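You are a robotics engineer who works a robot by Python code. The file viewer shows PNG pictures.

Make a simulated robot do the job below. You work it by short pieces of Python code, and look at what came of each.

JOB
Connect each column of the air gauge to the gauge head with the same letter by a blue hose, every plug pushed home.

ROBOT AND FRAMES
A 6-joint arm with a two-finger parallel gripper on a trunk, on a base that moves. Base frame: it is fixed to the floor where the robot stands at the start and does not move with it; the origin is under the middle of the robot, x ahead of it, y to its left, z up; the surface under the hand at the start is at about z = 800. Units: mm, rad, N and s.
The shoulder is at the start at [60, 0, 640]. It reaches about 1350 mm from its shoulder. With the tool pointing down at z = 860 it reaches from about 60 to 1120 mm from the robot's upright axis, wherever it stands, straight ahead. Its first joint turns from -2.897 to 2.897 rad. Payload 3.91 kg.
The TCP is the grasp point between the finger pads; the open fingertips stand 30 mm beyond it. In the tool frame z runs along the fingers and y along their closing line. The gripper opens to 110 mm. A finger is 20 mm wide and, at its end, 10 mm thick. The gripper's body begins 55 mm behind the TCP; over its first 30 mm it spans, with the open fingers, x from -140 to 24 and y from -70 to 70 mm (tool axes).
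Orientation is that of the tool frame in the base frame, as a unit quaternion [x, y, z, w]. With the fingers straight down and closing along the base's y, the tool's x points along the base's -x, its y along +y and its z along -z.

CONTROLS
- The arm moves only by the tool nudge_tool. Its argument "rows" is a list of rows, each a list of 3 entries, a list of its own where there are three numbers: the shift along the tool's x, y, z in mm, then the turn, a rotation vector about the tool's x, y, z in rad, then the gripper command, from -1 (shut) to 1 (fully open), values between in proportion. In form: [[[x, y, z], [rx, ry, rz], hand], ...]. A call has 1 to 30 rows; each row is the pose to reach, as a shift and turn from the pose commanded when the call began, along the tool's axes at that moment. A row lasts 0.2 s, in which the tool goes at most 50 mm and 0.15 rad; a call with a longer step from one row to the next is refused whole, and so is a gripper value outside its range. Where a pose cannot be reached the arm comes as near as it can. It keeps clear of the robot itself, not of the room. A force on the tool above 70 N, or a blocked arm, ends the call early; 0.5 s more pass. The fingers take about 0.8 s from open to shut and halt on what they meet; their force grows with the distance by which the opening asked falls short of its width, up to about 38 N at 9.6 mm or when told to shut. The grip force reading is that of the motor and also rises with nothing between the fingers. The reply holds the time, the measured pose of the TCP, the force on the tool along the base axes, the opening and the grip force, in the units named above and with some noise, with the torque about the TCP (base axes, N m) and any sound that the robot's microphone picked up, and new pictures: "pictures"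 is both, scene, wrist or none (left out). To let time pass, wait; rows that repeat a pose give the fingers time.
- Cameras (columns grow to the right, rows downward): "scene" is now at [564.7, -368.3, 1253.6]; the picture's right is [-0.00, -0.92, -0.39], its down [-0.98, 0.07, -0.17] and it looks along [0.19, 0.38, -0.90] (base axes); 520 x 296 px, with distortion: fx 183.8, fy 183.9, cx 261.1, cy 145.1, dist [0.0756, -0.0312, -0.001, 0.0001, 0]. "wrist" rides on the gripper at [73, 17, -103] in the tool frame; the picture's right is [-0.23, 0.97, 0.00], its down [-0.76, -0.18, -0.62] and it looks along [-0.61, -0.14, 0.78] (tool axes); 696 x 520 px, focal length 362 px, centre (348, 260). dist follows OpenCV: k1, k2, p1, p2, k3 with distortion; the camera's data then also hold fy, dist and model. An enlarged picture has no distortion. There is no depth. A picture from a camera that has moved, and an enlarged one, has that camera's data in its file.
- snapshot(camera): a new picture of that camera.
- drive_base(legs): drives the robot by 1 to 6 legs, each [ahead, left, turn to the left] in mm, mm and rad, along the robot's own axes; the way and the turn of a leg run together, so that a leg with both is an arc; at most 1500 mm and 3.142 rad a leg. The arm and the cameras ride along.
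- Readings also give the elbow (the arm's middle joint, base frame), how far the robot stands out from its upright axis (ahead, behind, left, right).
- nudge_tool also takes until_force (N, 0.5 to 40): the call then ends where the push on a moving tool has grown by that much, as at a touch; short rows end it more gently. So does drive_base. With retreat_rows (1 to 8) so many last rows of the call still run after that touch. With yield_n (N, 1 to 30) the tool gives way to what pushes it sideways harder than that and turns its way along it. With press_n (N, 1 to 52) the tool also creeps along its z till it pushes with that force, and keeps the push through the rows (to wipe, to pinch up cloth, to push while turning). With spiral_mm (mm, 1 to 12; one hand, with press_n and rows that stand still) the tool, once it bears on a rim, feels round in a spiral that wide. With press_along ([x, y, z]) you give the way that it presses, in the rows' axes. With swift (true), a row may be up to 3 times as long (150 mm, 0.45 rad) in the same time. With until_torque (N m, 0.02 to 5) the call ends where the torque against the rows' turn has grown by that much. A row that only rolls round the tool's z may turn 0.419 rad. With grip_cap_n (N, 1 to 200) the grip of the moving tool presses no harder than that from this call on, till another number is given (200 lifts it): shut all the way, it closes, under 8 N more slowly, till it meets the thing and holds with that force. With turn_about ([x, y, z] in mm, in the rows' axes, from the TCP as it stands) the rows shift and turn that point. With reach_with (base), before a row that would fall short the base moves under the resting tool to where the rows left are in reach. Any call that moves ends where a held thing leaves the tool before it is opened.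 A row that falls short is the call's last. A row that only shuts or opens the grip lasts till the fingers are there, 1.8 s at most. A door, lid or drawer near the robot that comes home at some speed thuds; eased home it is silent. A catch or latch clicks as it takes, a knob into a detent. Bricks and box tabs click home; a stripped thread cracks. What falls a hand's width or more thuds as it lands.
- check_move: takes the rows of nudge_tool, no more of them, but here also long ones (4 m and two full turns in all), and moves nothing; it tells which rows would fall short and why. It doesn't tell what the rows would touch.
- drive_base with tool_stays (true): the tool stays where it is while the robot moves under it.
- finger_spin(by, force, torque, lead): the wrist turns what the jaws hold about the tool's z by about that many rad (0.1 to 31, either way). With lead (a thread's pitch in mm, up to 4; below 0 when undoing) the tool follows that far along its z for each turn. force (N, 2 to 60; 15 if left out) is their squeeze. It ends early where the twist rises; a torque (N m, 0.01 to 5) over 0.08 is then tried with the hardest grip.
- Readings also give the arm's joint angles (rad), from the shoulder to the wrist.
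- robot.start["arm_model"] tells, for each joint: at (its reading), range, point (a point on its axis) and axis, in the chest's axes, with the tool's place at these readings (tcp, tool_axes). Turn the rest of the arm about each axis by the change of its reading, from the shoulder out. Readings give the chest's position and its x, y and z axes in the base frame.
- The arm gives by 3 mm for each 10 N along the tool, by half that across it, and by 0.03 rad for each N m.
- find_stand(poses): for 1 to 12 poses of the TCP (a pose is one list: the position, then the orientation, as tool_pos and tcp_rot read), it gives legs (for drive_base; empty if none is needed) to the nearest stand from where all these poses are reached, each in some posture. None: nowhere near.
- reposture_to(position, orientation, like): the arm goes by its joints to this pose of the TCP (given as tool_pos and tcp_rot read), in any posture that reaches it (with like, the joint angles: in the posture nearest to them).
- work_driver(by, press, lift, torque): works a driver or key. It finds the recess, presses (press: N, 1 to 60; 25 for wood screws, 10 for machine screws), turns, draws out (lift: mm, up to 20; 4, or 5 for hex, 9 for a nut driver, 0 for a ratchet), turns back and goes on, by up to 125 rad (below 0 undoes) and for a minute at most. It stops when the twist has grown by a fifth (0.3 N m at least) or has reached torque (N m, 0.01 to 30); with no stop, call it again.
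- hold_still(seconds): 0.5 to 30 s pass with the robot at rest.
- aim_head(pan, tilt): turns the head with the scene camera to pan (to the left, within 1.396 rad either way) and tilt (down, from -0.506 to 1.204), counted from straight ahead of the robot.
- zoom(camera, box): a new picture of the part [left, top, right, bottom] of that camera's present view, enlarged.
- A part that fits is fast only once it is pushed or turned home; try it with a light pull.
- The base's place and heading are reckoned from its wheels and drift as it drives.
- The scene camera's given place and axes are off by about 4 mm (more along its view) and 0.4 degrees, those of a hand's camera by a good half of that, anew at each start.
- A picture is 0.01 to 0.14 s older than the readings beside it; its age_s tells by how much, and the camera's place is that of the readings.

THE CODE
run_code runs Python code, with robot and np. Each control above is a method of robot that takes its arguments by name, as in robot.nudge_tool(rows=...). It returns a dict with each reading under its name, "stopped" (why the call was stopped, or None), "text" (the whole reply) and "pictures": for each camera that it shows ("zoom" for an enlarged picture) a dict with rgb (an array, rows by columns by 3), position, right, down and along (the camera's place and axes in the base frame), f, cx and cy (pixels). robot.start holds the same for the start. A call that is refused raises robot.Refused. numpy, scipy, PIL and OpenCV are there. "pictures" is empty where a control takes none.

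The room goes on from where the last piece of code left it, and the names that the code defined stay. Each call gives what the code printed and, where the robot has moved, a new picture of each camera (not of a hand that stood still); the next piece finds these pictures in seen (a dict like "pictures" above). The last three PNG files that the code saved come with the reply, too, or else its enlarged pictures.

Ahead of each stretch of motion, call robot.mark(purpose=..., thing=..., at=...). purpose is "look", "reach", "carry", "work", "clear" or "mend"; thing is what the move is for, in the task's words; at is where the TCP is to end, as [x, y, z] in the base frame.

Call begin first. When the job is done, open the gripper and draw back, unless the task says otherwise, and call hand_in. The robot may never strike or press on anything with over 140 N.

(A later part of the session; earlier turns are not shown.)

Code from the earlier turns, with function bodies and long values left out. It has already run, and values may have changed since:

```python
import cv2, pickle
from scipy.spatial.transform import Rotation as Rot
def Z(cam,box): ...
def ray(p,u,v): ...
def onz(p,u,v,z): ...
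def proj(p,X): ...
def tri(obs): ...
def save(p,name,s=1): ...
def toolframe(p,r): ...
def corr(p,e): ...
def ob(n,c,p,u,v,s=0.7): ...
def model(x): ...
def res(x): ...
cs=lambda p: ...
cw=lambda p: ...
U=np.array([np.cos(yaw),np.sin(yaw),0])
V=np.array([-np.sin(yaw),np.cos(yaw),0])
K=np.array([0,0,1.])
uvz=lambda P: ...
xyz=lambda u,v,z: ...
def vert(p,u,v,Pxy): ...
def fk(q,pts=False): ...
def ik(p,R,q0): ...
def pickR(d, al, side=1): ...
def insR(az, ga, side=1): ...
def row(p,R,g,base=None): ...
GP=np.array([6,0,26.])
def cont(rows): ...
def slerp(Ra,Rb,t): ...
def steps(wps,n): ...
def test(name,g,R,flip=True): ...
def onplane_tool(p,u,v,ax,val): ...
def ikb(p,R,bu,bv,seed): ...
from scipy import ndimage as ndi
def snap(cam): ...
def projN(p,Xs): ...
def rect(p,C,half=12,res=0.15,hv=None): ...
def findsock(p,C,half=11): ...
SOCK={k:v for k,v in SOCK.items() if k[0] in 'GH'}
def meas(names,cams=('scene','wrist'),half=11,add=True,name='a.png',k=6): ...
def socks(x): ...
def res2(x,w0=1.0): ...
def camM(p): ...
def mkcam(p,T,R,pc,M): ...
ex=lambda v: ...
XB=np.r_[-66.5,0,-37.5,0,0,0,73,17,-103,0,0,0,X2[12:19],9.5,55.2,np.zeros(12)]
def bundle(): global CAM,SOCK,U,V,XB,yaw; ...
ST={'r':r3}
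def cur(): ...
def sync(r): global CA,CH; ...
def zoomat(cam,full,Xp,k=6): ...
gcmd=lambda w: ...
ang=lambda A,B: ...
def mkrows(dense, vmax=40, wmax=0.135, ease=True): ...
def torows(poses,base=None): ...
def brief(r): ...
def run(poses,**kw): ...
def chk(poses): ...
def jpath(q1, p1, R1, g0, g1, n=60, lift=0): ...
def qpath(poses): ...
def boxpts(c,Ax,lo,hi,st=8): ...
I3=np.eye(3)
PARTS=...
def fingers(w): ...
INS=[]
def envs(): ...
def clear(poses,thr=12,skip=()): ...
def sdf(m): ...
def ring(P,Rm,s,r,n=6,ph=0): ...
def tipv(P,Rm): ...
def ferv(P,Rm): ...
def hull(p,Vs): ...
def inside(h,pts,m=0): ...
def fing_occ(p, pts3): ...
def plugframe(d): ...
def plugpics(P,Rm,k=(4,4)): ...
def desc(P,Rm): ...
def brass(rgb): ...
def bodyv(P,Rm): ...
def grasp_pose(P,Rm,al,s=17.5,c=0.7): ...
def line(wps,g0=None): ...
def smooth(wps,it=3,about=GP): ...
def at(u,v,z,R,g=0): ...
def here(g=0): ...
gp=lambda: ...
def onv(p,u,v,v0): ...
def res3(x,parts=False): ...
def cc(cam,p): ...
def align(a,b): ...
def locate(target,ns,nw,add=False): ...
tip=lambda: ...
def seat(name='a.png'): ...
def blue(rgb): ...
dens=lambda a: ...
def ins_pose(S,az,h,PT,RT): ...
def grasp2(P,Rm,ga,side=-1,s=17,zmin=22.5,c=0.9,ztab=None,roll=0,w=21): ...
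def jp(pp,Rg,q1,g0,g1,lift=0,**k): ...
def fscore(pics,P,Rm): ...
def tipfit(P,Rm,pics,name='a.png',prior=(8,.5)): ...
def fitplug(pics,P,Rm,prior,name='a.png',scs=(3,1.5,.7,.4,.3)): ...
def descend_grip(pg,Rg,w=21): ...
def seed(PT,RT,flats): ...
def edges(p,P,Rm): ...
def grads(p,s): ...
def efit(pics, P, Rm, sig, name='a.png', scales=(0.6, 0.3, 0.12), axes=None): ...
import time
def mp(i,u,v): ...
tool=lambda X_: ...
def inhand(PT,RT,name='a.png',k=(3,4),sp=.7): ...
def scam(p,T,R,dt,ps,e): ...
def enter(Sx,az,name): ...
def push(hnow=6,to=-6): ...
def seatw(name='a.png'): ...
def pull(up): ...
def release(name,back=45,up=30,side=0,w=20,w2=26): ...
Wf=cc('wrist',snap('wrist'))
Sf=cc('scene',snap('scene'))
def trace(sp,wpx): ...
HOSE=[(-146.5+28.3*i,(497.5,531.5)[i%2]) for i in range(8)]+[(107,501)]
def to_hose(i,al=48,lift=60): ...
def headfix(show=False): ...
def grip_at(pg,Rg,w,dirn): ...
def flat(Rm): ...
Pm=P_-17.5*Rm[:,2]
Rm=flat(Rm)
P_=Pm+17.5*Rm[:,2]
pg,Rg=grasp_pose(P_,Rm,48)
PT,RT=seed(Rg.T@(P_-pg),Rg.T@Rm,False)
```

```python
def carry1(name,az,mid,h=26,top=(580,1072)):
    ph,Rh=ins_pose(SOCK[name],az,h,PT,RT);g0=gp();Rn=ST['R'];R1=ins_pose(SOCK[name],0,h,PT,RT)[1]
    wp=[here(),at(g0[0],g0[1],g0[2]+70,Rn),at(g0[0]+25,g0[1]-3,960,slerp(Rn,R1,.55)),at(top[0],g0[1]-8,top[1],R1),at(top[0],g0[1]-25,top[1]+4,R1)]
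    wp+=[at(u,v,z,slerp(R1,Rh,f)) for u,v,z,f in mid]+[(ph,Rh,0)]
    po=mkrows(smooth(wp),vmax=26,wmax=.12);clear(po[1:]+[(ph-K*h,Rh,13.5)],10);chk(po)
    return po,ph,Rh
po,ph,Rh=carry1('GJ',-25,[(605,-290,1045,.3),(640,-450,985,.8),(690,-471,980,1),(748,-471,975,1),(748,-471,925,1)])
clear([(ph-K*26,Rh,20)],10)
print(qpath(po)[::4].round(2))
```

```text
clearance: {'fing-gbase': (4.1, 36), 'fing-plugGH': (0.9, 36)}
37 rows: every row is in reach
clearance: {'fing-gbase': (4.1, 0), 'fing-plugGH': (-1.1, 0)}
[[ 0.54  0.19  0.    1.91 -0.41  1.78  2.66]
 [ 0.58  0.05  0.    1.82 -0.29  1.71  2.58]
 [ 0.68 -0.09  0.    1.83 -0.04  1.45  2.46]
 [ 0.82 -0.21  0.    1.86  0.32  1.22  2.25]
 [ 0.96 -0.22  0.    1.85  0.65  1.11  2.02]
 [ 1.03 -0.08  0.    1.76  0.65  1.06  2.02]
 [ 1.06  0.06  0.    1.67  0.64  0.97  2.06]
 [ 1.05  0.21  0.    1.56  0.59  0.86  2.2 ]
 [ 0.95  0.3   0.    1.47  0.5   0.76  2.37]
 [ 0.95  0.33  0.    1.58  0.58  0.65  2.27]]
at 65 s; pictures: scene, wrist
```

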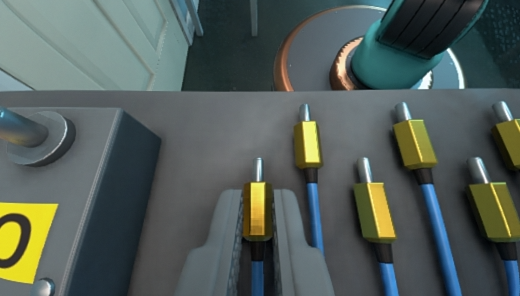

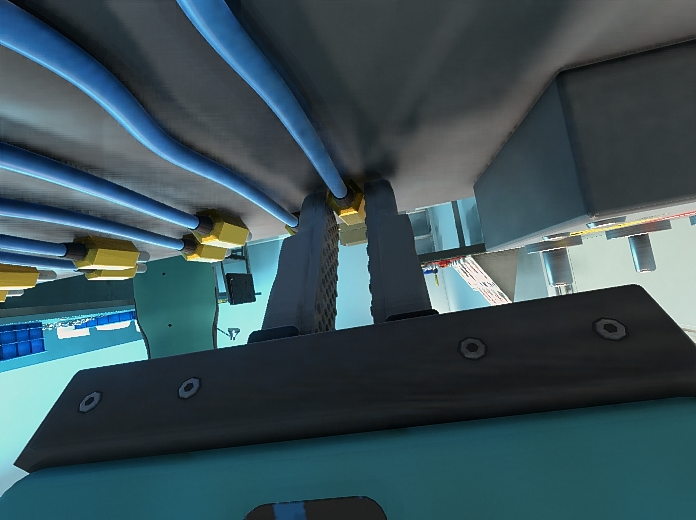

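```python
def clear(poses,thr=12,skip=()):
    out={};B=np.array([U,V,K]);E={k:v for k,v in envs().items() if not k.startswith('plug')}
    for i,(p,R,w) in enumerate(poses):
        for pn,P in list(PARTS.items())+[('fing',fingers(max(w,12)))]:
            Q=(p+P@R.T)@B.T;ms={}
            for en,(lo,hi) in E.items():
                d=np.maximum(np.array(lo)-Q,Q-np.array(hi));ms[en]=(np.linalg.norm(np.maximum(d,0),axis=1)+np.minimum(d.max(1),0)).min()
            for n in INS:
                c=uvz(SOCK[n]);rr=np.linalg.norm(Q[:,:2]-c[:2],axis=1);m=1e9
                for rad,top in ((7.4,25),(4,35)):
                    d=np.c_[rr-rad,Q[:,2]-c[2]-top];m=min(m,(np.linalg.norm(np.maximum(d,0),axis=1)+np.minimum(d.max(1),0)).min())
                ms['plug'+n]=m
            for en,m in ms.items():
                if en not in skip and m<thr and m<out.get((pn,en),(1e9,))[0]: out[(pn,en)]=(round(float(m),1),i)
    print('clearance:',{a+'-'+b:v for (a,b),v in out.items()});return out
for az in (-25,-22):
    p_,R_=ins_pose(SOCK['GJ'],az,0,PT,RT);clear([(p_,R_,13.5),(p_,R_,19)],20)
robot.mark(purpose='carry',thing='second blue hose to column J',at=(ph-K*26).round().tolist())
r=run(po);headfix(True)
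```

```text
clearance: {'head-hblock': (11.8, 1), 'head-plugHH': (14.3, 1), 'fing-gbase': (4.1, 0), 'fing-plugGH': (3.3, 1)}
clearance: {'head-hblock': (11.6, 1), 'head-plugHH': (6.2, 1), 'fing-gbase': (4.1, 0), 'fing-plugGH': (4.3, 1)}
uvz [ 726.3 -462.1  897.3] F [ 0.5  0.6 -0.4] M [-0.    0.07 -0.03] w 13.5 gf 37.6 q [0.953, 0.318, 0.0, 1.588, 0.578, 0.649, 2.269] so [660.0, 305.0, 305.0, 724.0] stop None
   >> joints allow a turn about the tool's z of: [0.698, -5.236]
dt [-0.0082, 0.0038] 4.0 0.6 0.83
at 74 s; pictures: scene, wrist, 419_zoom.png
```

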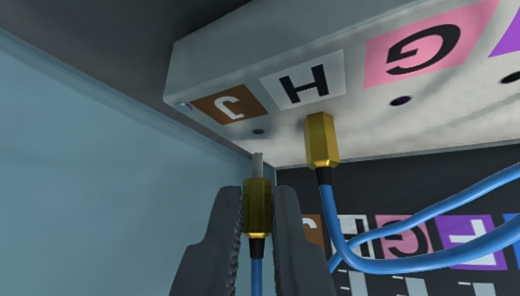

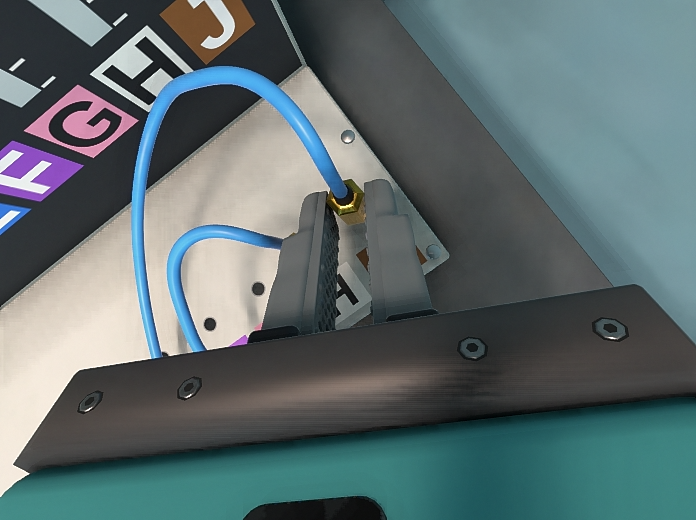

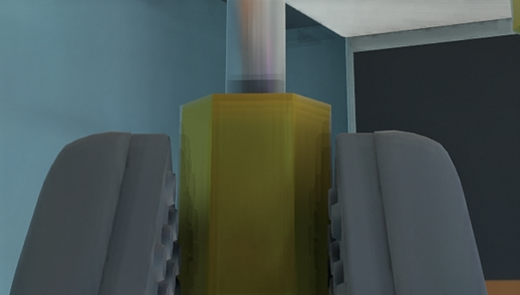

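```python
Sx=locate('GJ',['GJ','GG','GF'],['GG','GF'])
PT,RT=inhand(PT,RT,sp=1.0)
print('tip-socket',uvz(tip()-Sx),'axis',uvz(ST['R']@RT[:,2]).round(3).tolist())
```

```text
socket offset [-0.1  -0.27  0.01] [ 0.3 -0.   1.2] res mm [-0.   -0.02 -0.24  0.01 -0.11  0.36 -0.1   0.42]
in hand [-6.35  0.03 37.88] gamma 43.0 side 0.1 roll 0.9 [2.88 3.71]
tip-socket [-3.03  0.95 15.1 ] axis [-0.015, 0.005, -1.0]
at 74 s; pictures: b.png, a.png
```

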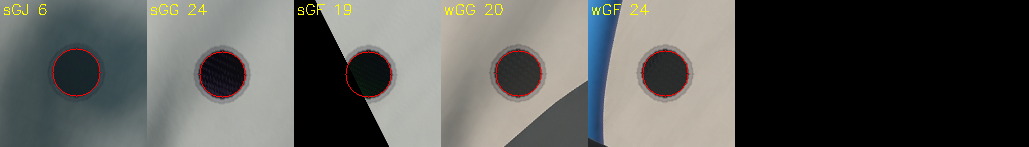

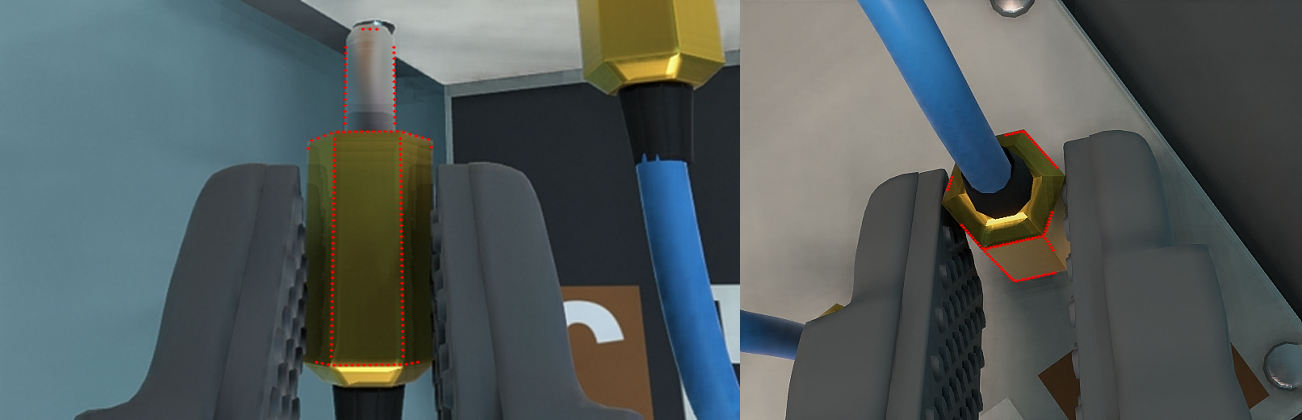

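```python
r=enter(Sx,-25,'plug into column J')
if not r['stopped']: r=push()
seatw()
```

```text
uvz [ 729.  -463.4  875.9] F [-0.2 -1.6 -1.9] M [-0.03  0.16 -0.06] w 13.5 gf 38.0 q [0.949, 0.328, 0.0, 1.616, 0.618, 0.606, 2.224] so [663.0, 305.0, 305.0, 724.0] stop stopped in row 9: the force on the tool changed by as much as was asked; the commanded pose now lies on the row's line, as far along as the tool got
   >> joints allow a turn about the tool's z of: [0.698, -5.236]
   >> stopped in row 9: the force on the tool changed by as much as was asked; the commanded pose now lies on the row's line, as far along as the tool got
at 76 s; pictures: scene, wrist, a.png
```

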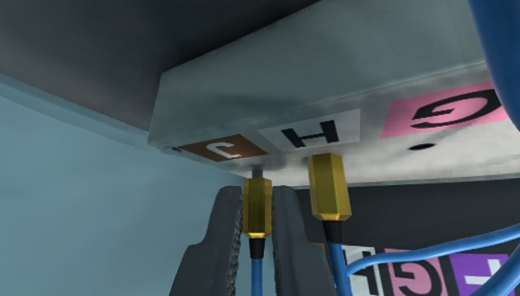

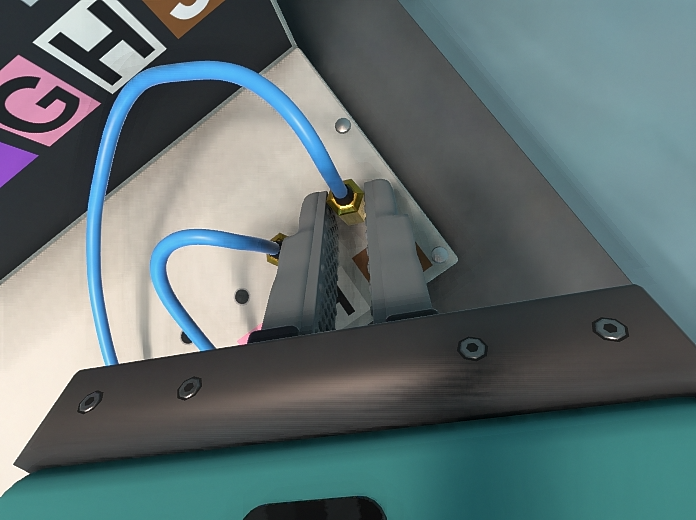

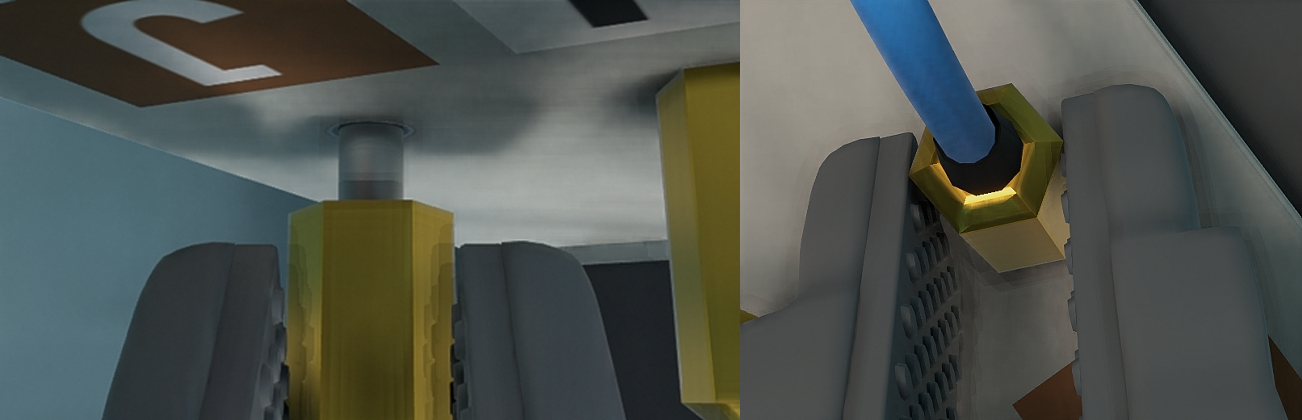

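```python
hnow=lambda:(ST['T']+ST['R']@PT-Sx)[2]
print(hnow());r=push(hnow(),-6);print(hnow());seatw()
```

```text
7.937867972240383
uvz [ 727.7 -462.7  867.8] F [-2.  -1.   9.9] M [-0.11  0.01 -0.04] w 13.5 gf 38.2 q [0.951, 0.333, 0.0, 1.628, 0.642, 0.588, 2.197] so [663.0, 305.0, 305.0, 724.0] stop None
   >> joints allow a turn about the tool's z of: [0.698, -5.061]
   >> heard: snap
moved [-1.22  0.73 -8.1 ]
0.05565558815203531
at 78 s; pictures: scene, wrist, a.png
```

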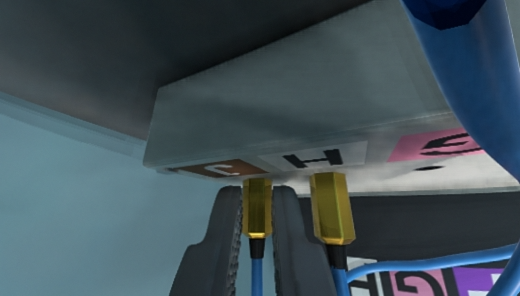

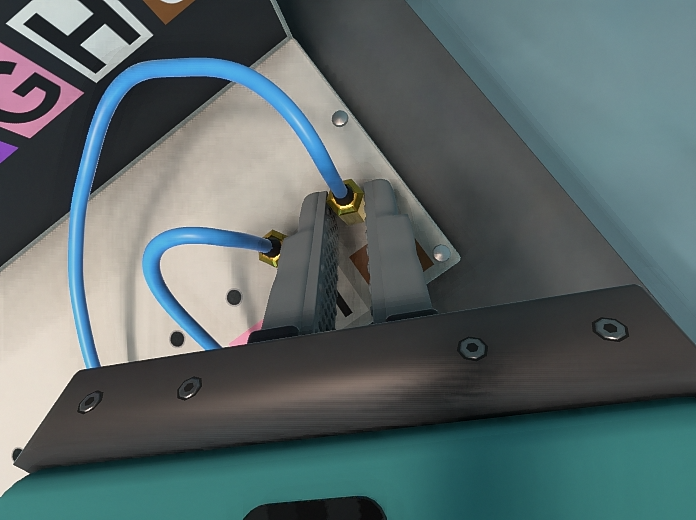

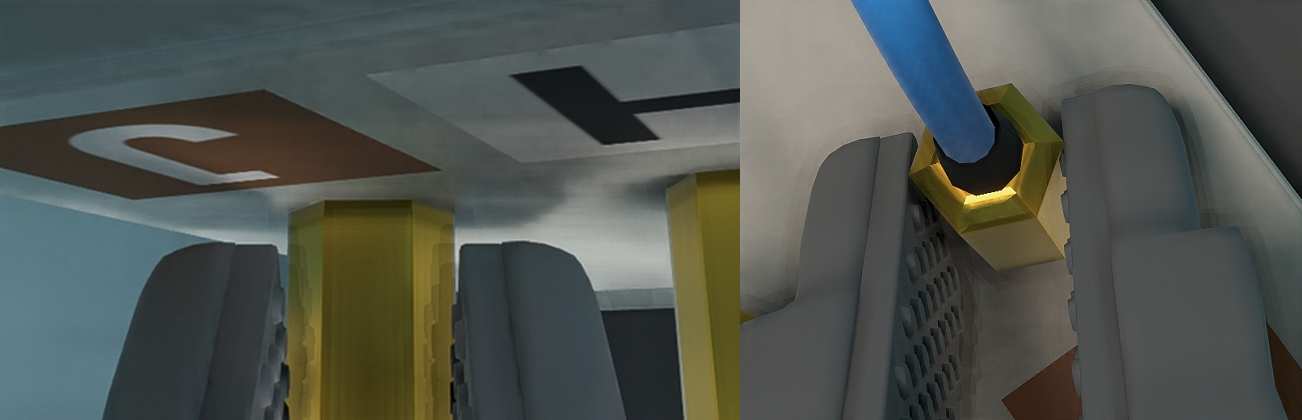

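```python
r,m=pull(7)
if m<1 and r['wrist_force'][2]<-1:
    INS.append('GJ');r=release('plug in column J',back=40,up=75,side=35,w=19,w2=24);headfix()
```

```text
uvz [ 728.  -462.8  868. ] F [-1.1 -1.  -1.8] M [ 0.02  0.19 -0.03] w 13.5 gf 38.1 q [0.951, 0.332, 0.0, 1.625, 0.63, 0.597, 2.21] so [663.0, 305.0, 305.0, 724.0] stop None
   >> joints allow a turn about the tool's z of: [0.698, -5.236]
rose 0.2
uvz [ 688.8 -408.4  988.3] F [0.1 0.3 0.4] M [-0.03 -0.    0.01] w 23.6 gf 0.1 q [0.955, 0.178, 0.0, 1.611, 0.525, 0.742, 2.342] so [625.0, 305.0, 305.0, 671.0] stop None
   >> joints allow a turn about the tool's z of: [0.524, -5.236]
at 82 s; pictures: scene, wrist, 451_zoom.png
```

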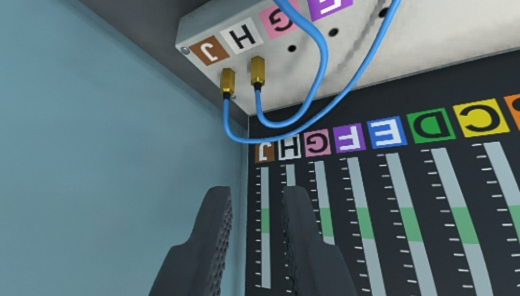

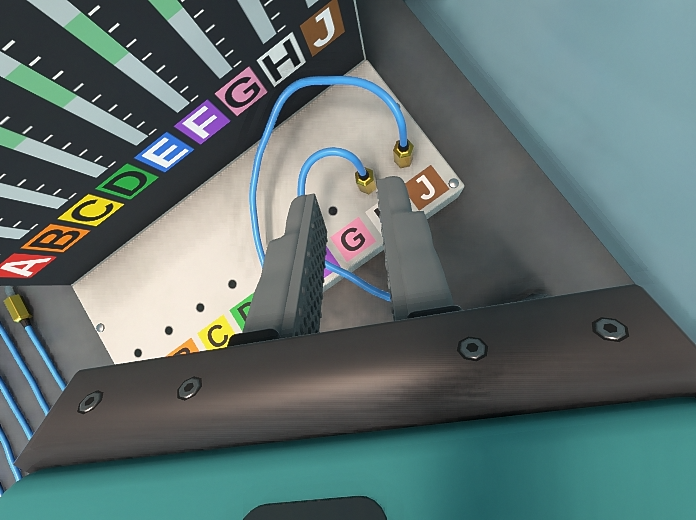

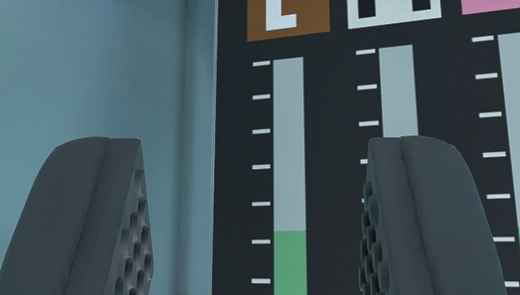

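```python
def dirv(az,pitch): 
    a,b=np.radians([az,pitch]);return np.cos(b)*(np.cos(a)*U+np.sin(a)*V)+np.sin(b)*K
def to_free(u,v,az,name,back=85,ro=-6,lift=15):
    Rf=plugframe(dirv(az,-18));Pf=xyz(u,v,807)
    pg,Rg,zc=grasp2(Pf,Rf,62,roll=ro);pp=pg-back*Rg[:,2]
    q1,c=ik(pp,Rg,np.array([.8,.2,0,1.7,0.1,1.3,0.5]))
    po=jp(pp,Rg,q1,ST['r']['grip_width'],22,lift,vmax=35);clear(po,20)
    robot.mark(purpose='reach',thing=name,at=pg.round().tolist())
    r=run(po);headfix(True);return Pf,Rf
Pf,Rf=to_free(660,-250,115,'free plug of the hose from column J')
```

```text
clearance: {}
uvz [ 666.1 -287.4  920.2] F [-1.2  0.4 -0.5] M [-0.04  0.04 -0.05] w 22.0 gf 0.0 q [0.824, 0.26, 0.0, 1.534, 0.145, 1.485, 0.246] so [650.0, 305.0, 305.0, 638.0] stop None
   >> joints allow a turn about the tool's z of: [2.618, -3.142]
dt [-0.0042, -0.0054] 3.5 0.7 0.76
at 86 s; pictures: scene, wrist, 456_zoom.png
```

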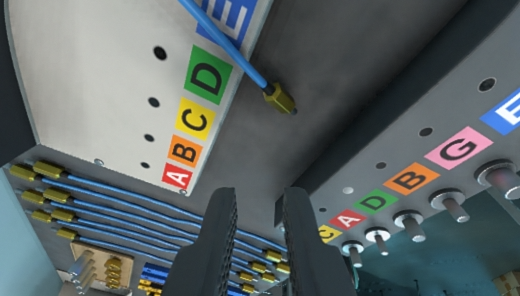

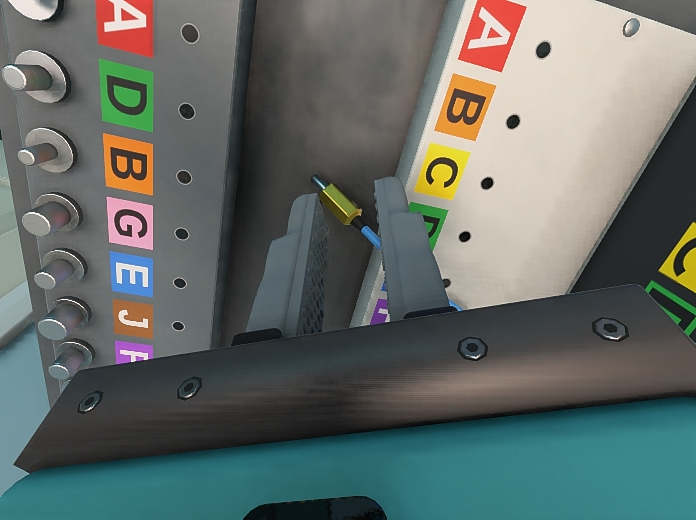

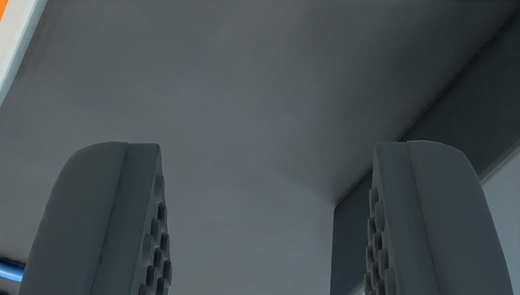

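```python
def rough(st,sf,wt,wf):
    Wf=cc('wrist',snap('wrist'));Sf=cc('scene',snap('scene'))
    t,e1=tri([(Sf,*st),(Wf,*wt)]);f,e2=tri([(Sf,*sf),(Wf,*wf)]);print('rough',uvz(t).round(0),uvz(f).round(0),np.round([e1[0],e2[0]],1),round(np.linalg.norm(t-f),1))
    Rf=plugframe(t-f);return (t+f)/2+10*Rf[:,2],Rf
def finefit(Pf,Rf,k=(4,4),pre=True):
    pics=plugpics(Pf,Rf,k);best=None
    for ro in np.radians([0,15,30,45]):
        P,Rm=Pf,Rf@ex([0,0,ro])
        if pre: P,Rm,m=fitplug(pics,P,Rm,(4,.25),None,scs=(2,1,.5))
        o=efit(pics,P,Rm,[1.2,1.2,1.2,.08,.08,.25],None,scales=(.35,.15))
        if best is None or sum(o[3])>sum(best[3]): best=o
    P,Rm,s,m=efit(pics,best[0],best[1],[1.2,1.2,1.2,.08,.08,.25],'a.png',scales=(.15,));desc(P,Rm);print(m,'tip',uvz(P+14*Rm[:,2]).round(1));return P,Rm
Pf,Rf=finefit(*rough((296,112),(265,85),(314,177),(364,229)))
for ga in (62,66):
  for ro in (-10,0,10):
    pg,Rg,zc=grasp2(Pf,Rf,ga,roll=ro);print(ga,ro,round(zc,1),'hex roll',round((np.degrees(np.arctan2((Rg.T@Rf)[1,1],(Rg.T@Rf)[1,0]))+30)%60-30),end=' ');clear([(pg,Rg,21)],30)
```

```text
rough [ 651. -296.  803.] [ 687. -313.  830.] [0.5 0.4] 48.0
plug front [ 661.97 -300.5   810.56] az 154.2 pitch -34.2 roll 29.8
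[2.82 3.12] tip [ 651.5 -295.5  802.7]
62 -10 22.5 hex roll 20 clearance: {'fing-table': (8.7, 0), 'fing-gbase': (9.9, 0)}
62 0 22.5 hex roll -30 clearance: {'fing-table': (11.6, 0), 'fing-gbase': (8.8, 0)}
62 10 22.5 hex roll -20 clearance: {'fing-table': (8.7, 0), 'fing-gbase': (6.7, 0)}
66 -10 22.5 hex roll 20 clearance: {'fing-table': (8.0, 0), 'fing-gbase': (9.6, 0)}
66 0 22.5 hex roll -30 clearance: {'fing-table': (11.0, 0), 'fing-gbase': (8.4, 0)}
66 10 22.5 hex roll -20 clearance: {'fing-table': (8.0, 0), 'fing-gbase': (7.6, 0)}
at 86 s; pictures: a.png
```

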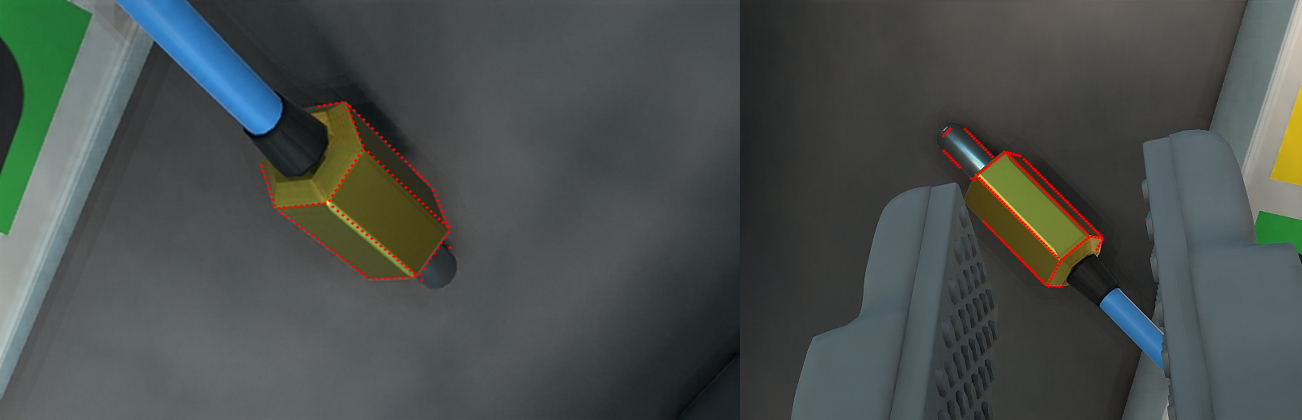

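```python
NS=24;LH=313.
def rod_solve(Rs,x0,Ra,x1,Rb,lg,gj=0.8,iters=60,floor=True):
    # Rs: segment frames (uvz axes); clamped at both ends. Energies in units of EI.
    l=LH/NS;w=1/lg**3;kp=2e-2;D=np.array([1,1,gj])
    def parts(Rs):
        t=Rs[:,:,2];x=x0+np.vstack([np.zeros(3),np.cumsum(l*t,0)]);A=np.concatenate([Ra[None],Rs,Rb[None]])
        th=Rot.from_matrix(np.einsum('nji,njk->nik',A[:-1],A[1:])).as_rotvec();ls=np.r_[l/2,np.full(NS-1,l),l/2]
        zf=np.where((x[:,0]>703)|(x[:,0]<605),838,803);pen=np.minimum(x[:,2]-zf,0)*floor
        E=.5*((th**2*D).sum(1)/ls).sum()+w*l*x[:,2].sum()+.5*kp*((x[-1]-x1)**2).sum()+.5e-3*(pen**2).sum()
        return E,t,x,A,th,ls,pen
    lam=2e-3
    for it in range(iters):
        E,t,x,A,th,ls,pen=parts(Rs)
        M=np.einsum('nij,nj->ni',A[:-1],th*D/ls[:,None])*.5+np.einsum('nij,nj->ni',A[1:],th*D/ls[:,None])*.5
        f=np.zeros((NS+1,3));f[:,2]=w*l+1e-3*pen;f[-1]+=kp*(x[-1]-x1)
        S=np.cumsum(f[::-1],0)[::-1][1:];g=(M[:-1]-M[1:]+l*np.cross(t,S)).ravel()
        Lp=np.diag(1/ls[:-1]+1/ls[1:])-np.diag(1/ls[1:-1],1)-np.diag(1/ls[1:-1],-1)
        Jx=np.concatenate([-l*np.array([[0,-a[2],a[1]],[a[2],0,-a[0]],[-a[1],a[0],0]]) for a in t],1)
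        Hs=np.kron(Lp,I3)+kp*Jx.T@Jx+lam*np.eye(3*NS)
        for j in np.nonzero(pen<0)[0]:
            jz=Jx[2].copy();jz[3*j:]=0;Hs+=1e-3*np.outer(jz,jz)
        d=-np.linalg.solve(Hs,g).reshape(-1,3);s=min(1,.15/np.abs(d).max())
        Rs=Rot.from_rotvec(s*d).as_matrix()@Rs
        if np.abs(d).max()<2e-4: break
    return Rs,parts(Rs)[2]
rz=lambda a:ex([0,0,np.radians(a)])
def rod_init(x0,x1,lg):
    d=x1-x0;az=np.degrees(np.arctan2(d[1],d[0]));s=(np.arange(NS)+.5)/NS
    Rs=np.array([rz(az)@ex([0,np.pi*(.5+.5*np.sign(a-.5)*abs(2*a-1)**3),0]) for a in s]);Ra=rz(az);Rb=rz(az)@ex([0,np.pi,0])
    return rod_solve(Rs,x0,Ra,x1,Rb,lg,iters=200)[0],Ra,Rb
def rod_run(x0,path,lg,n=8):
    # path: (ferrule place, yaw change, lean to the right)
    Rs,Ra,Rb=rod_init(x0,np.array(path[0][0],float),lg)
    for a,b in zip(path,path[1:]):
        for f in np.linspace(0,1,n+1)[1:]:
            x1=np.array(a[0])*(1-f)+np.array(b[0])*f;yw=a[1]*(1-f)+b[1]*f;ln=a[2]*(1-f)+b[2]*f
            Rs,x=rod_solve(Rs,x0,Ra,x1,ex([np.radians(ln),0,0])@rz(yw)@Rb,lg)
    return rod_solve(Rs,x0,Ra,x1,rz(yw)@Rb,lg,iters=600)[1]
t=time.time()
for lg in (55,70,90):
  for tw in (0,-90):
    x=rod_run(np.array([748,-437,869.]),[((660,-215,900),0,0),((600,-275,950),35+tw/2,0),((560,-410,946),71+tw,0),((584,-471,895),71+tw,0),((584,-471,869),71+tw,0)],lg)
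    print(lg,tw,x[2:-1:3].round().astype(int).tolist())
print(time.time()-t)
```

```text
55 0 [[744, -423, 889], [729, -389, 883], [707, -371, 857], [674, -370, 837], [639, -385, 842], [616, -406, 864], [600, -434, 887], [586, -467, 881]]
55 -90 [[738, -448, 888], [713, -476, 878], [694, -497, 852], [669, -519, 832], [635, -536, 836], [607, -534, 862], [591, -510, 888], [584, -475, 881]]
70 0 [[747, -443, 894], [738, -470, 921], [719, -501, 935], [688, -524, 941], [650, -529, 942], [615, -515, 935], [592, -490, 915], [584, -472, 882]]
70 -90 [[745, -444, 893], [731, -474, 915], [711, -506, 921], [682, -532, 925], [644, -539, 929], [609, -523, 928], [589, -494, 914], [584, -473, 882]]
90 0 [[747, -438, 895], [737, -440, 933], [713, -445, 963], [679, -452, 979], [641, -459, 976], [609, -465, 954], [590, -469, 920], [584, -471, 882]]
90 -90 [[747, -438, 895], [737, -441, 933], [714, -446, 963], [679, -452, 979], [641, -458, 976], [609, -463, 954], [590, -468, 920], [584, -471, 882]]
5.687397241592407
at 86 s; pictures: none, as the robot has not moved
```

```python
pg,Rg,zc=grasp2(Pf,Rf,58,roll=0);clear([(pg,Rg,21)],30)
z=Rg[:,2]
po=mkrows(smooth([here(22),(pg-60*z,Rg,22),(pg-42*z,Rg,22)]),vmax=20,wmax=.13);clear(po,15)
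r=run(po);headfix(True)
Pf,Rf,s,m=efit(plugpics(Pf,Rf,(4,4)),Pf,Rf,[2,2,2,.04,.04,.1],'a.png',scales=(.8,.35,.15));desc(Pf,Rf);print(m)
```

```text
clearance: {'fing-table': (12.2, 0), 'fing-gbase': (9.2, 0)}
clearance: {}
uvz [ 670.8 -305.9  884.4] F [-0.4  0.4 -0.5] M [-0.    0.01  0.  ] w 22.0 gf 0.1 q [0.799, 0.239, 0.0, 1.62, 0.01, 1.243, -0.356] so [686.0, 305.0, 305.0, 602.0] stop None
   >> joints allow a turn about the tool's z of: [3.316, -2.618]
dt [-0.0006, -0.0034] 3.1 0.7 0.72
plug front [ 660.95 -300.38  809.27] az 154.7 pitch -33.9 roll -27.5
[2.86 3.57]
at 88 s; pictures: scene, wrist, a.png
```

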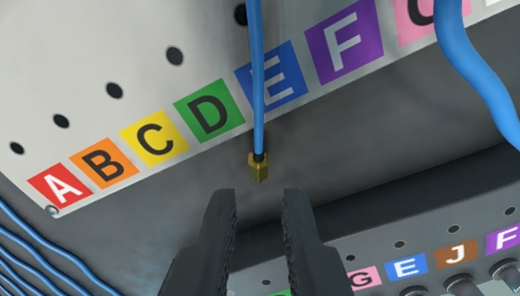

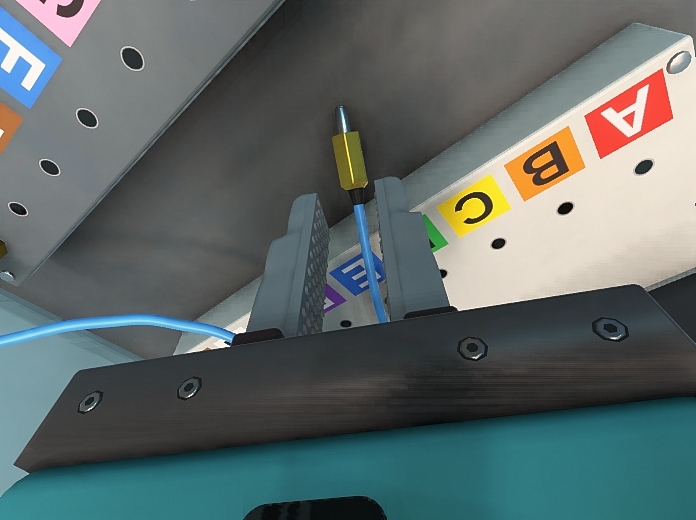

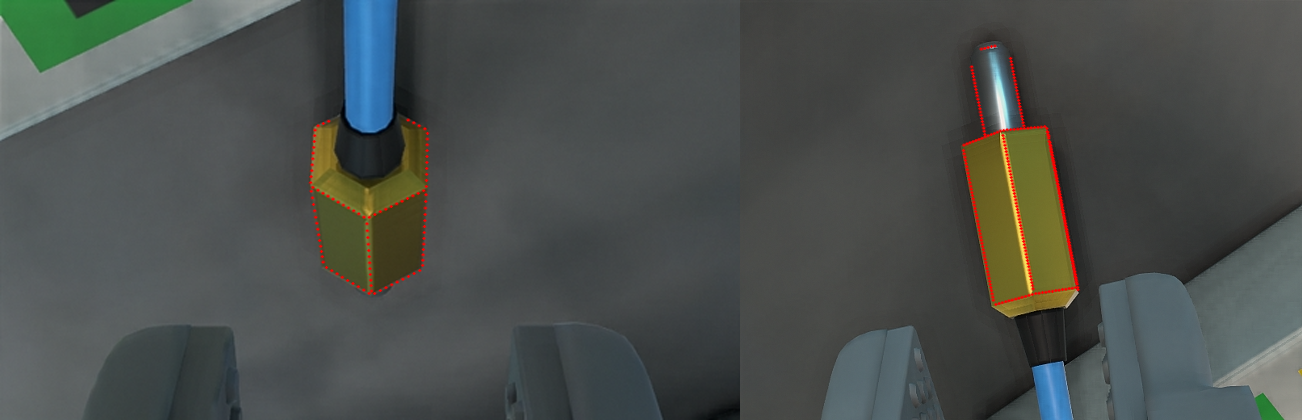

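```python
pg,Rg,zc=grasp2(Pf,Rf,58,roll=0,s=17.5)
r=grip_at(pg,Rg,22,Rg[:,2]);headfix(True)
PT,RT=inhand(*seed(Rg.T@(Pf-pg),Rg.T@Rf,True),sp=1.0)
```

```text
uvz [ 674.2 -305.6  841.6] F [ 1.4 -0.7  1.2] M [ 0.   -0.01 -0.01] w 11.6 gf 37.8 q [0.796, 0.26, 0.0, 1.674, 0.012, 1.169, -0.353] so [689.0, 305.0, 305.0, 601.0] stop None
   >> mean force: [0.25, -0.16, 0.74]
   >> joints allow a turn about the tool's z of: [3.316, -2.618]
dt [-0.001, -0.003] 5.8 0.9 0.69
in hand [15.5  -0.04 31.38] gamma -59.4 side 0.7 roll -29.6 [1.96 3.85]
at 90 s; pictures: scene, wrist, a.png
```

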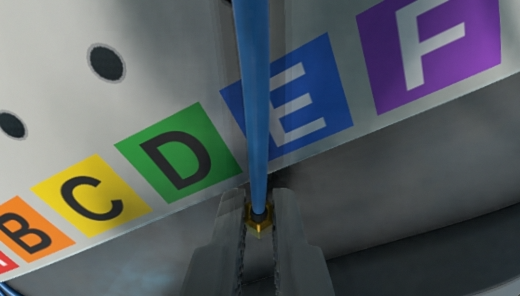

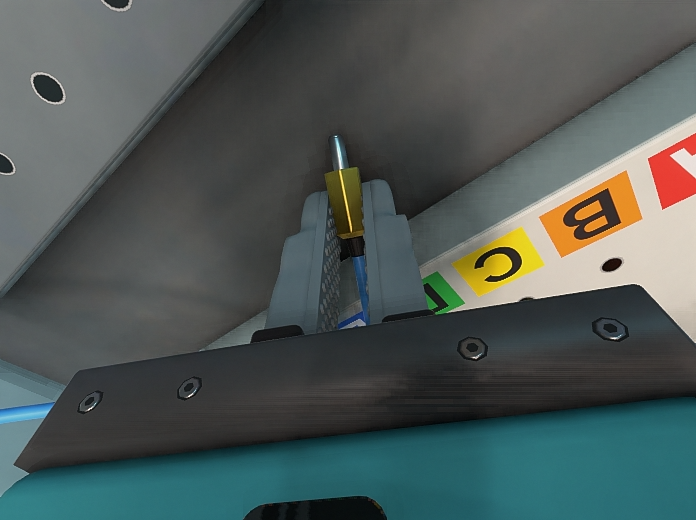

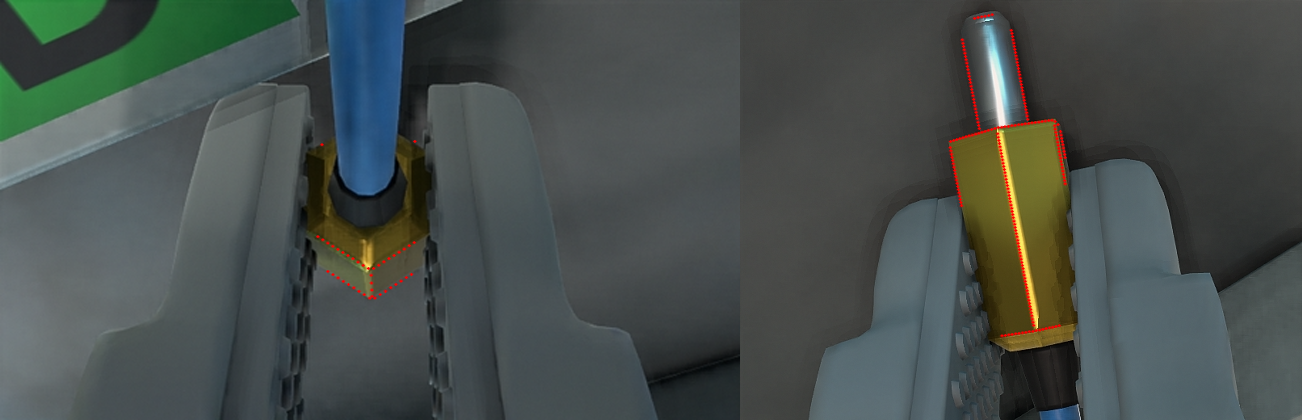

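```python
def carry2(name,anchor,h=26,chord=262,over=20,lean=20,az=0):
    ph,Rh=ins_pose(SOCK[name],az,h,PT,RT);g0=gp();Rn=ST['R'];A=uvz(SOCK[anchor]);S=uvz(SOCK[name])
    a1=np.degrees(np.arctan2(S[1]-A[1],S[0]-A[0]))%360;a0=np.degrees(np.arctan2(g0[1]-A[1],g0[0]-A[0]))%360;a2=min(a1+over,200)
    pol=lambda a,rr:(A[0]+rr*np.cos(np.radians(a)),max(A[1]+rr*np.sin(np.radians(a)),-485))
    Rl=ex(U*np.radians(lean))@Rh;am=(a0+a2)/2
    w3=pol(a2,chord)
    wp=[here(),at(g0[0]-3,g0[1],g0[2]+80,Rn),at(*pol(a0*.75+a2*.25,225),955,slerp(Rn,Rh,.5)),at(*pol(a0*.35+a2*.65,chord),950,Rh),at(*w3,935,Rl),at((w3[0]+S[0])/2+5,(w3[1]+S[1])/2-4,918,Rl),(ph+K*14,Rh,0),(ph,Rh,0)]
    po=mkrows(smooth(wp),vmax=27,wmax=.12);clear(po[1:]+[(ph-K*h,Rh,12),(ph-K*h,Rh,19)],10);chk(po)
    print('max chord',max(np.linalg.norm(p+R@(PT-34*RT[:,2])-SOCK[anchor]-34*K) for p,R,g in po).round(0))
    return po,ph,Rh
po,ph,Rh=carry2('HJ','GJ',chord=270)
print([uvz(p[0]+p[1]@GP).round(0).tolist() for p in po[::2]])
```

```text
clearance: {'rear-wall': (7.7, 14), 'fing-hblock': (5.2, 21)}
22 rows: every row is in reach
max chord 281.0
[[669.0, -303.0, 829.0], [663.0, -303.0, 881.0], [639.0, -302.0, 921.0], [609.0, -305.0, 942.0], [572.0, -319.0, 952.0], [532.0, -344.0, 951.0], [501.0, -382.0, 947.0], [487.0, -429.0, 939.0], [517.0, -444.0, 923.0], [558.0, -421.0, 904.0], [584.0, -404.0, 881.0]]
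at 90 s; pictures: scene, wrist
```

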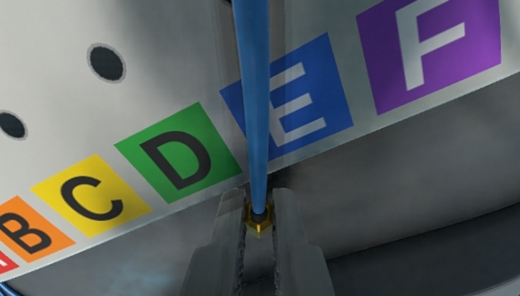

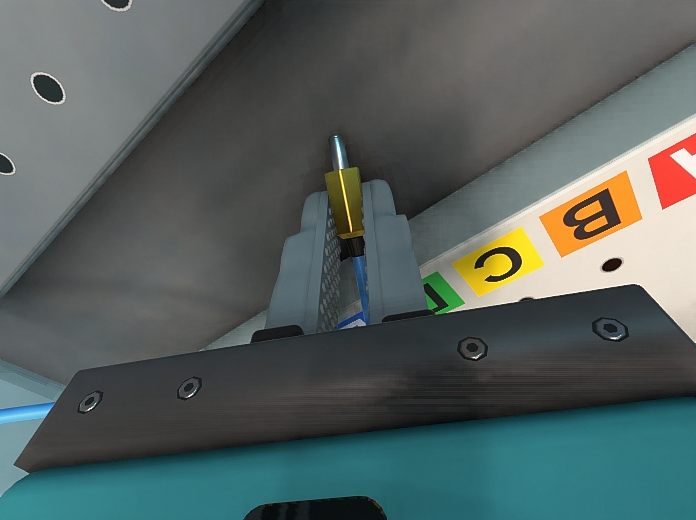

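```python
po,ph,Rh=carry2('HJ','GJ',chord=258,over=14,lean=12);clear(po,45,skip=('table','hblock','gbase','pins','plugHH','plugGH','plugGJ','panel'))
robot.mark(purpose='carry',thing='hose from column J to gauge head J',at=(ph-K*26).round().tolist())
r=run(po);headfix(True)
Sx=locate('HJ',['HH','HF','HE','HG','HB'][1:],['HJ','HF','HE','HG'])
PT,RT=inhand(PT,RT)
print('tip-socket',uvz(tip()-Sx),'axis',uvz(ST['R']@RT[:,2]).round(3).tolist())
```

```text
clearance: {'fing-hblock': (5.2, 20)}
21 rows: every row is in reach
max chord 271.0
clearance: {}
uvz [ 565.  -403.8  889.7] F [ 0.8  0.4 -1. ] M [-0.04  0.01 -0.01] w 11.6 gf 37.8 q [1.216, 0.187, 0.0, 1.874, 1.208, 1.04, -1.873] so [498.0, 305.0, 305.0, 688.0] stop None
   >> joints allow a turn about the tool's z of: [4.887, -1.047]
dt [0.0108, -0.0012] 2.6 0.6 0.74
socket offset [-0.06 -0.87 -0.68] [ 0.6 -0.1  0.8] res mm [ 0.    0.03 -0.16  0.15  0.09 -0.03  0.49 -0.04  0.02 -0.   -0.4   0.05]
in hand [15.39  0.01 31.59] gamma -58.4 side 0.1 roll -30.3 [2.95 3.21]
tip-socket [ 0.72  0.66 11.17] axis [0.014, -0.003, -1.0]
at 95 s; pictures: scene, wrist, b.png, a.png
```

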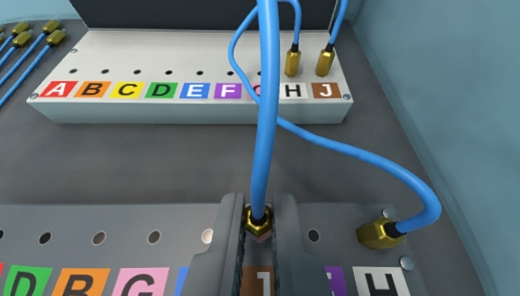

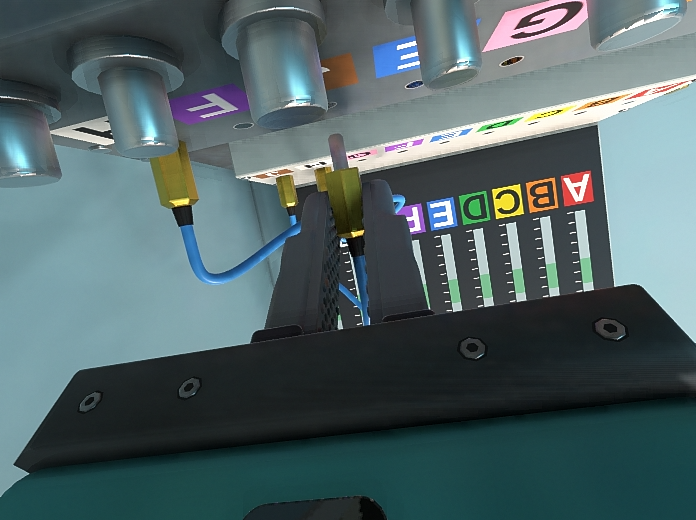

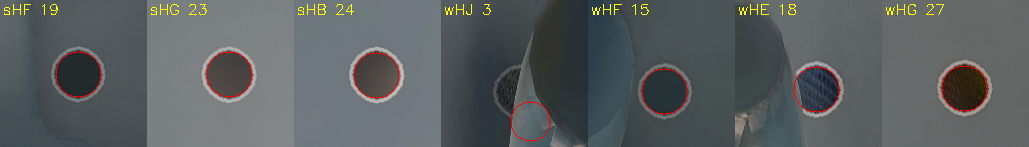

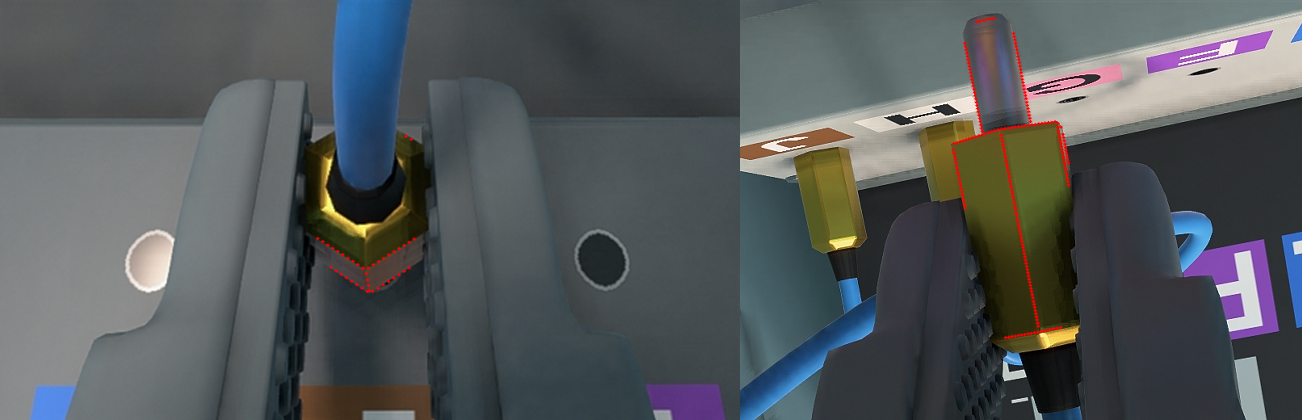

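```python
def insert(Sx,az,name):
    p0,R=ins_pose(Sx,az,0,PT,RT);h0=(ST['T']-p0)[2]
    robot.mark(purpose='work',thing=name,at=p0.round().tolist())
    hs=[h for h in (h0-3,h0-6,h0-9) if h>18.5]+[17.5,15.5,13.5,11,8.5,6]
    r=run([(p0+K*h,R,0) for h in hs],until_force=11)
    h=(ST['T']+ST['R']@PT-Sx)[2];print('h',round(h,1))
    if h>10: print('NOT ENTERED');seatw();return False
    r=push(h if r['stopped'] else 6,-6);h=(ST['T']+ST['R']@PT-Sx)[2];print('h',round(h,1));seatw()
    return 'snap' in r['text']
ok=insert(Sx,0,'plug into gauge head J');print(ok)
```

```text
uvz [ 564.5 -404.2  877.8] F [-0.9  1.1  0.7] M [-0.    0.01  0.01] w 11.6 gf 38.1 q [1.216, 0.199, 0.0, 1.88, 1.211, 1.033, -1.89] so [499.0, 305.0, 305.0, 691.0] stop stopped in row 8: the force on the tool changed by as much as was asked; the commanded pose now lies on the row's line, as far along as the tool got
   >> joints allow a turn about the tool's z of: [4.887, -1.047]
   >> stopped in row 8: the force on the tool changed by as much as was asked; the commanded pose now lies on the row's line, as far along as the tool got
h 13.2
NOT ENTERED
False
at 98 s; pictures: scene, wrist, a.png
```

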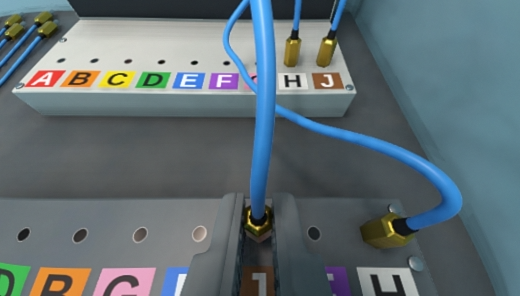

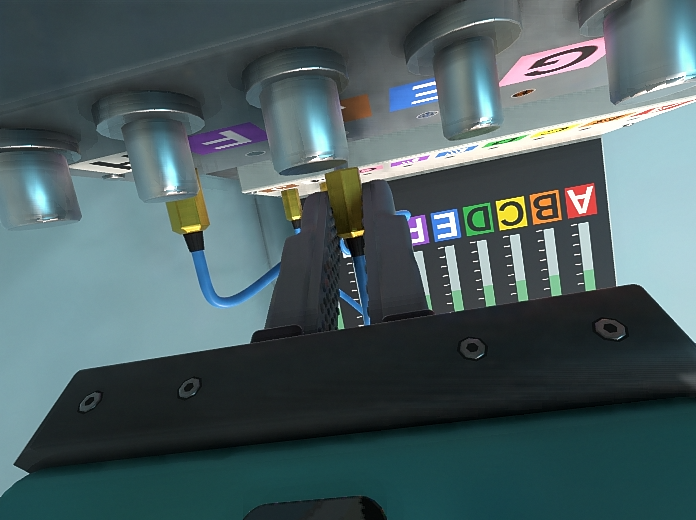

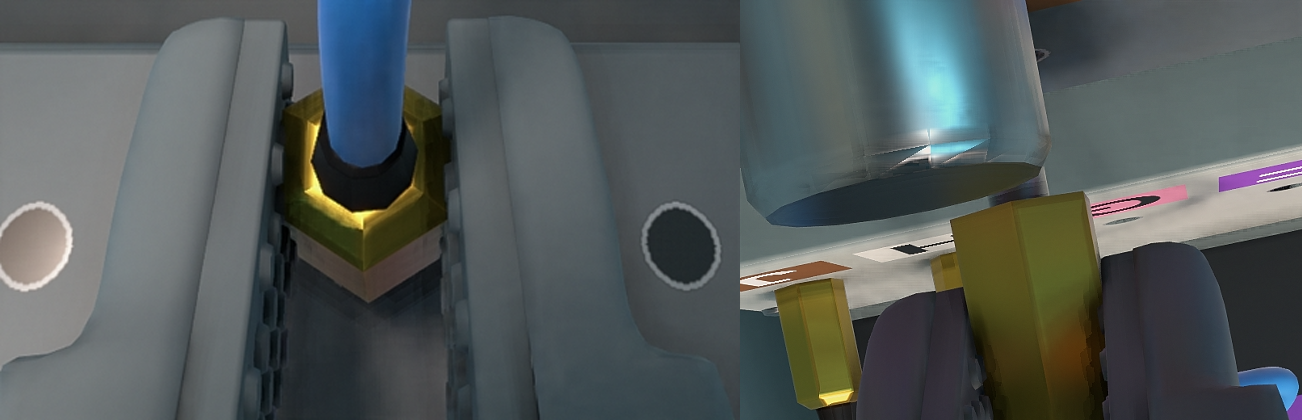

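```python
headfix(True)
Sx=locate('HJ',['HF','HE','HG','HB'],['HF','HG','HB'])
PT,RT=inhand(PT,RT)
print('tip-socket',uvz(tip()-Sx),'axis',uvz(ST['R']@RT[:,2]).round(3).tolist())
Sf=cc('scene',snap('scene'))
```

```text
dt [0.0108, -0.0012] 3.0 0.6 0.7
socket offset [-0.93  1.05 -1.18] [ 0.3 -0.   0.8] res mm [ 0.07  0.08 -0.04 -0.04 -0.02 -0.01 -0.01  0.03  0.38 -0.03 -0.33 -0.02]
in hand [15.42  0.06 31.56] gamma -58.5 side 0.2 roll -30.6 [3.21 2.78]
tip-socket [ 0.87 -1.61 -0.33] axis [0.008, -0.003, -1.0]
at 98 s; pictures: b.png, a.png
```

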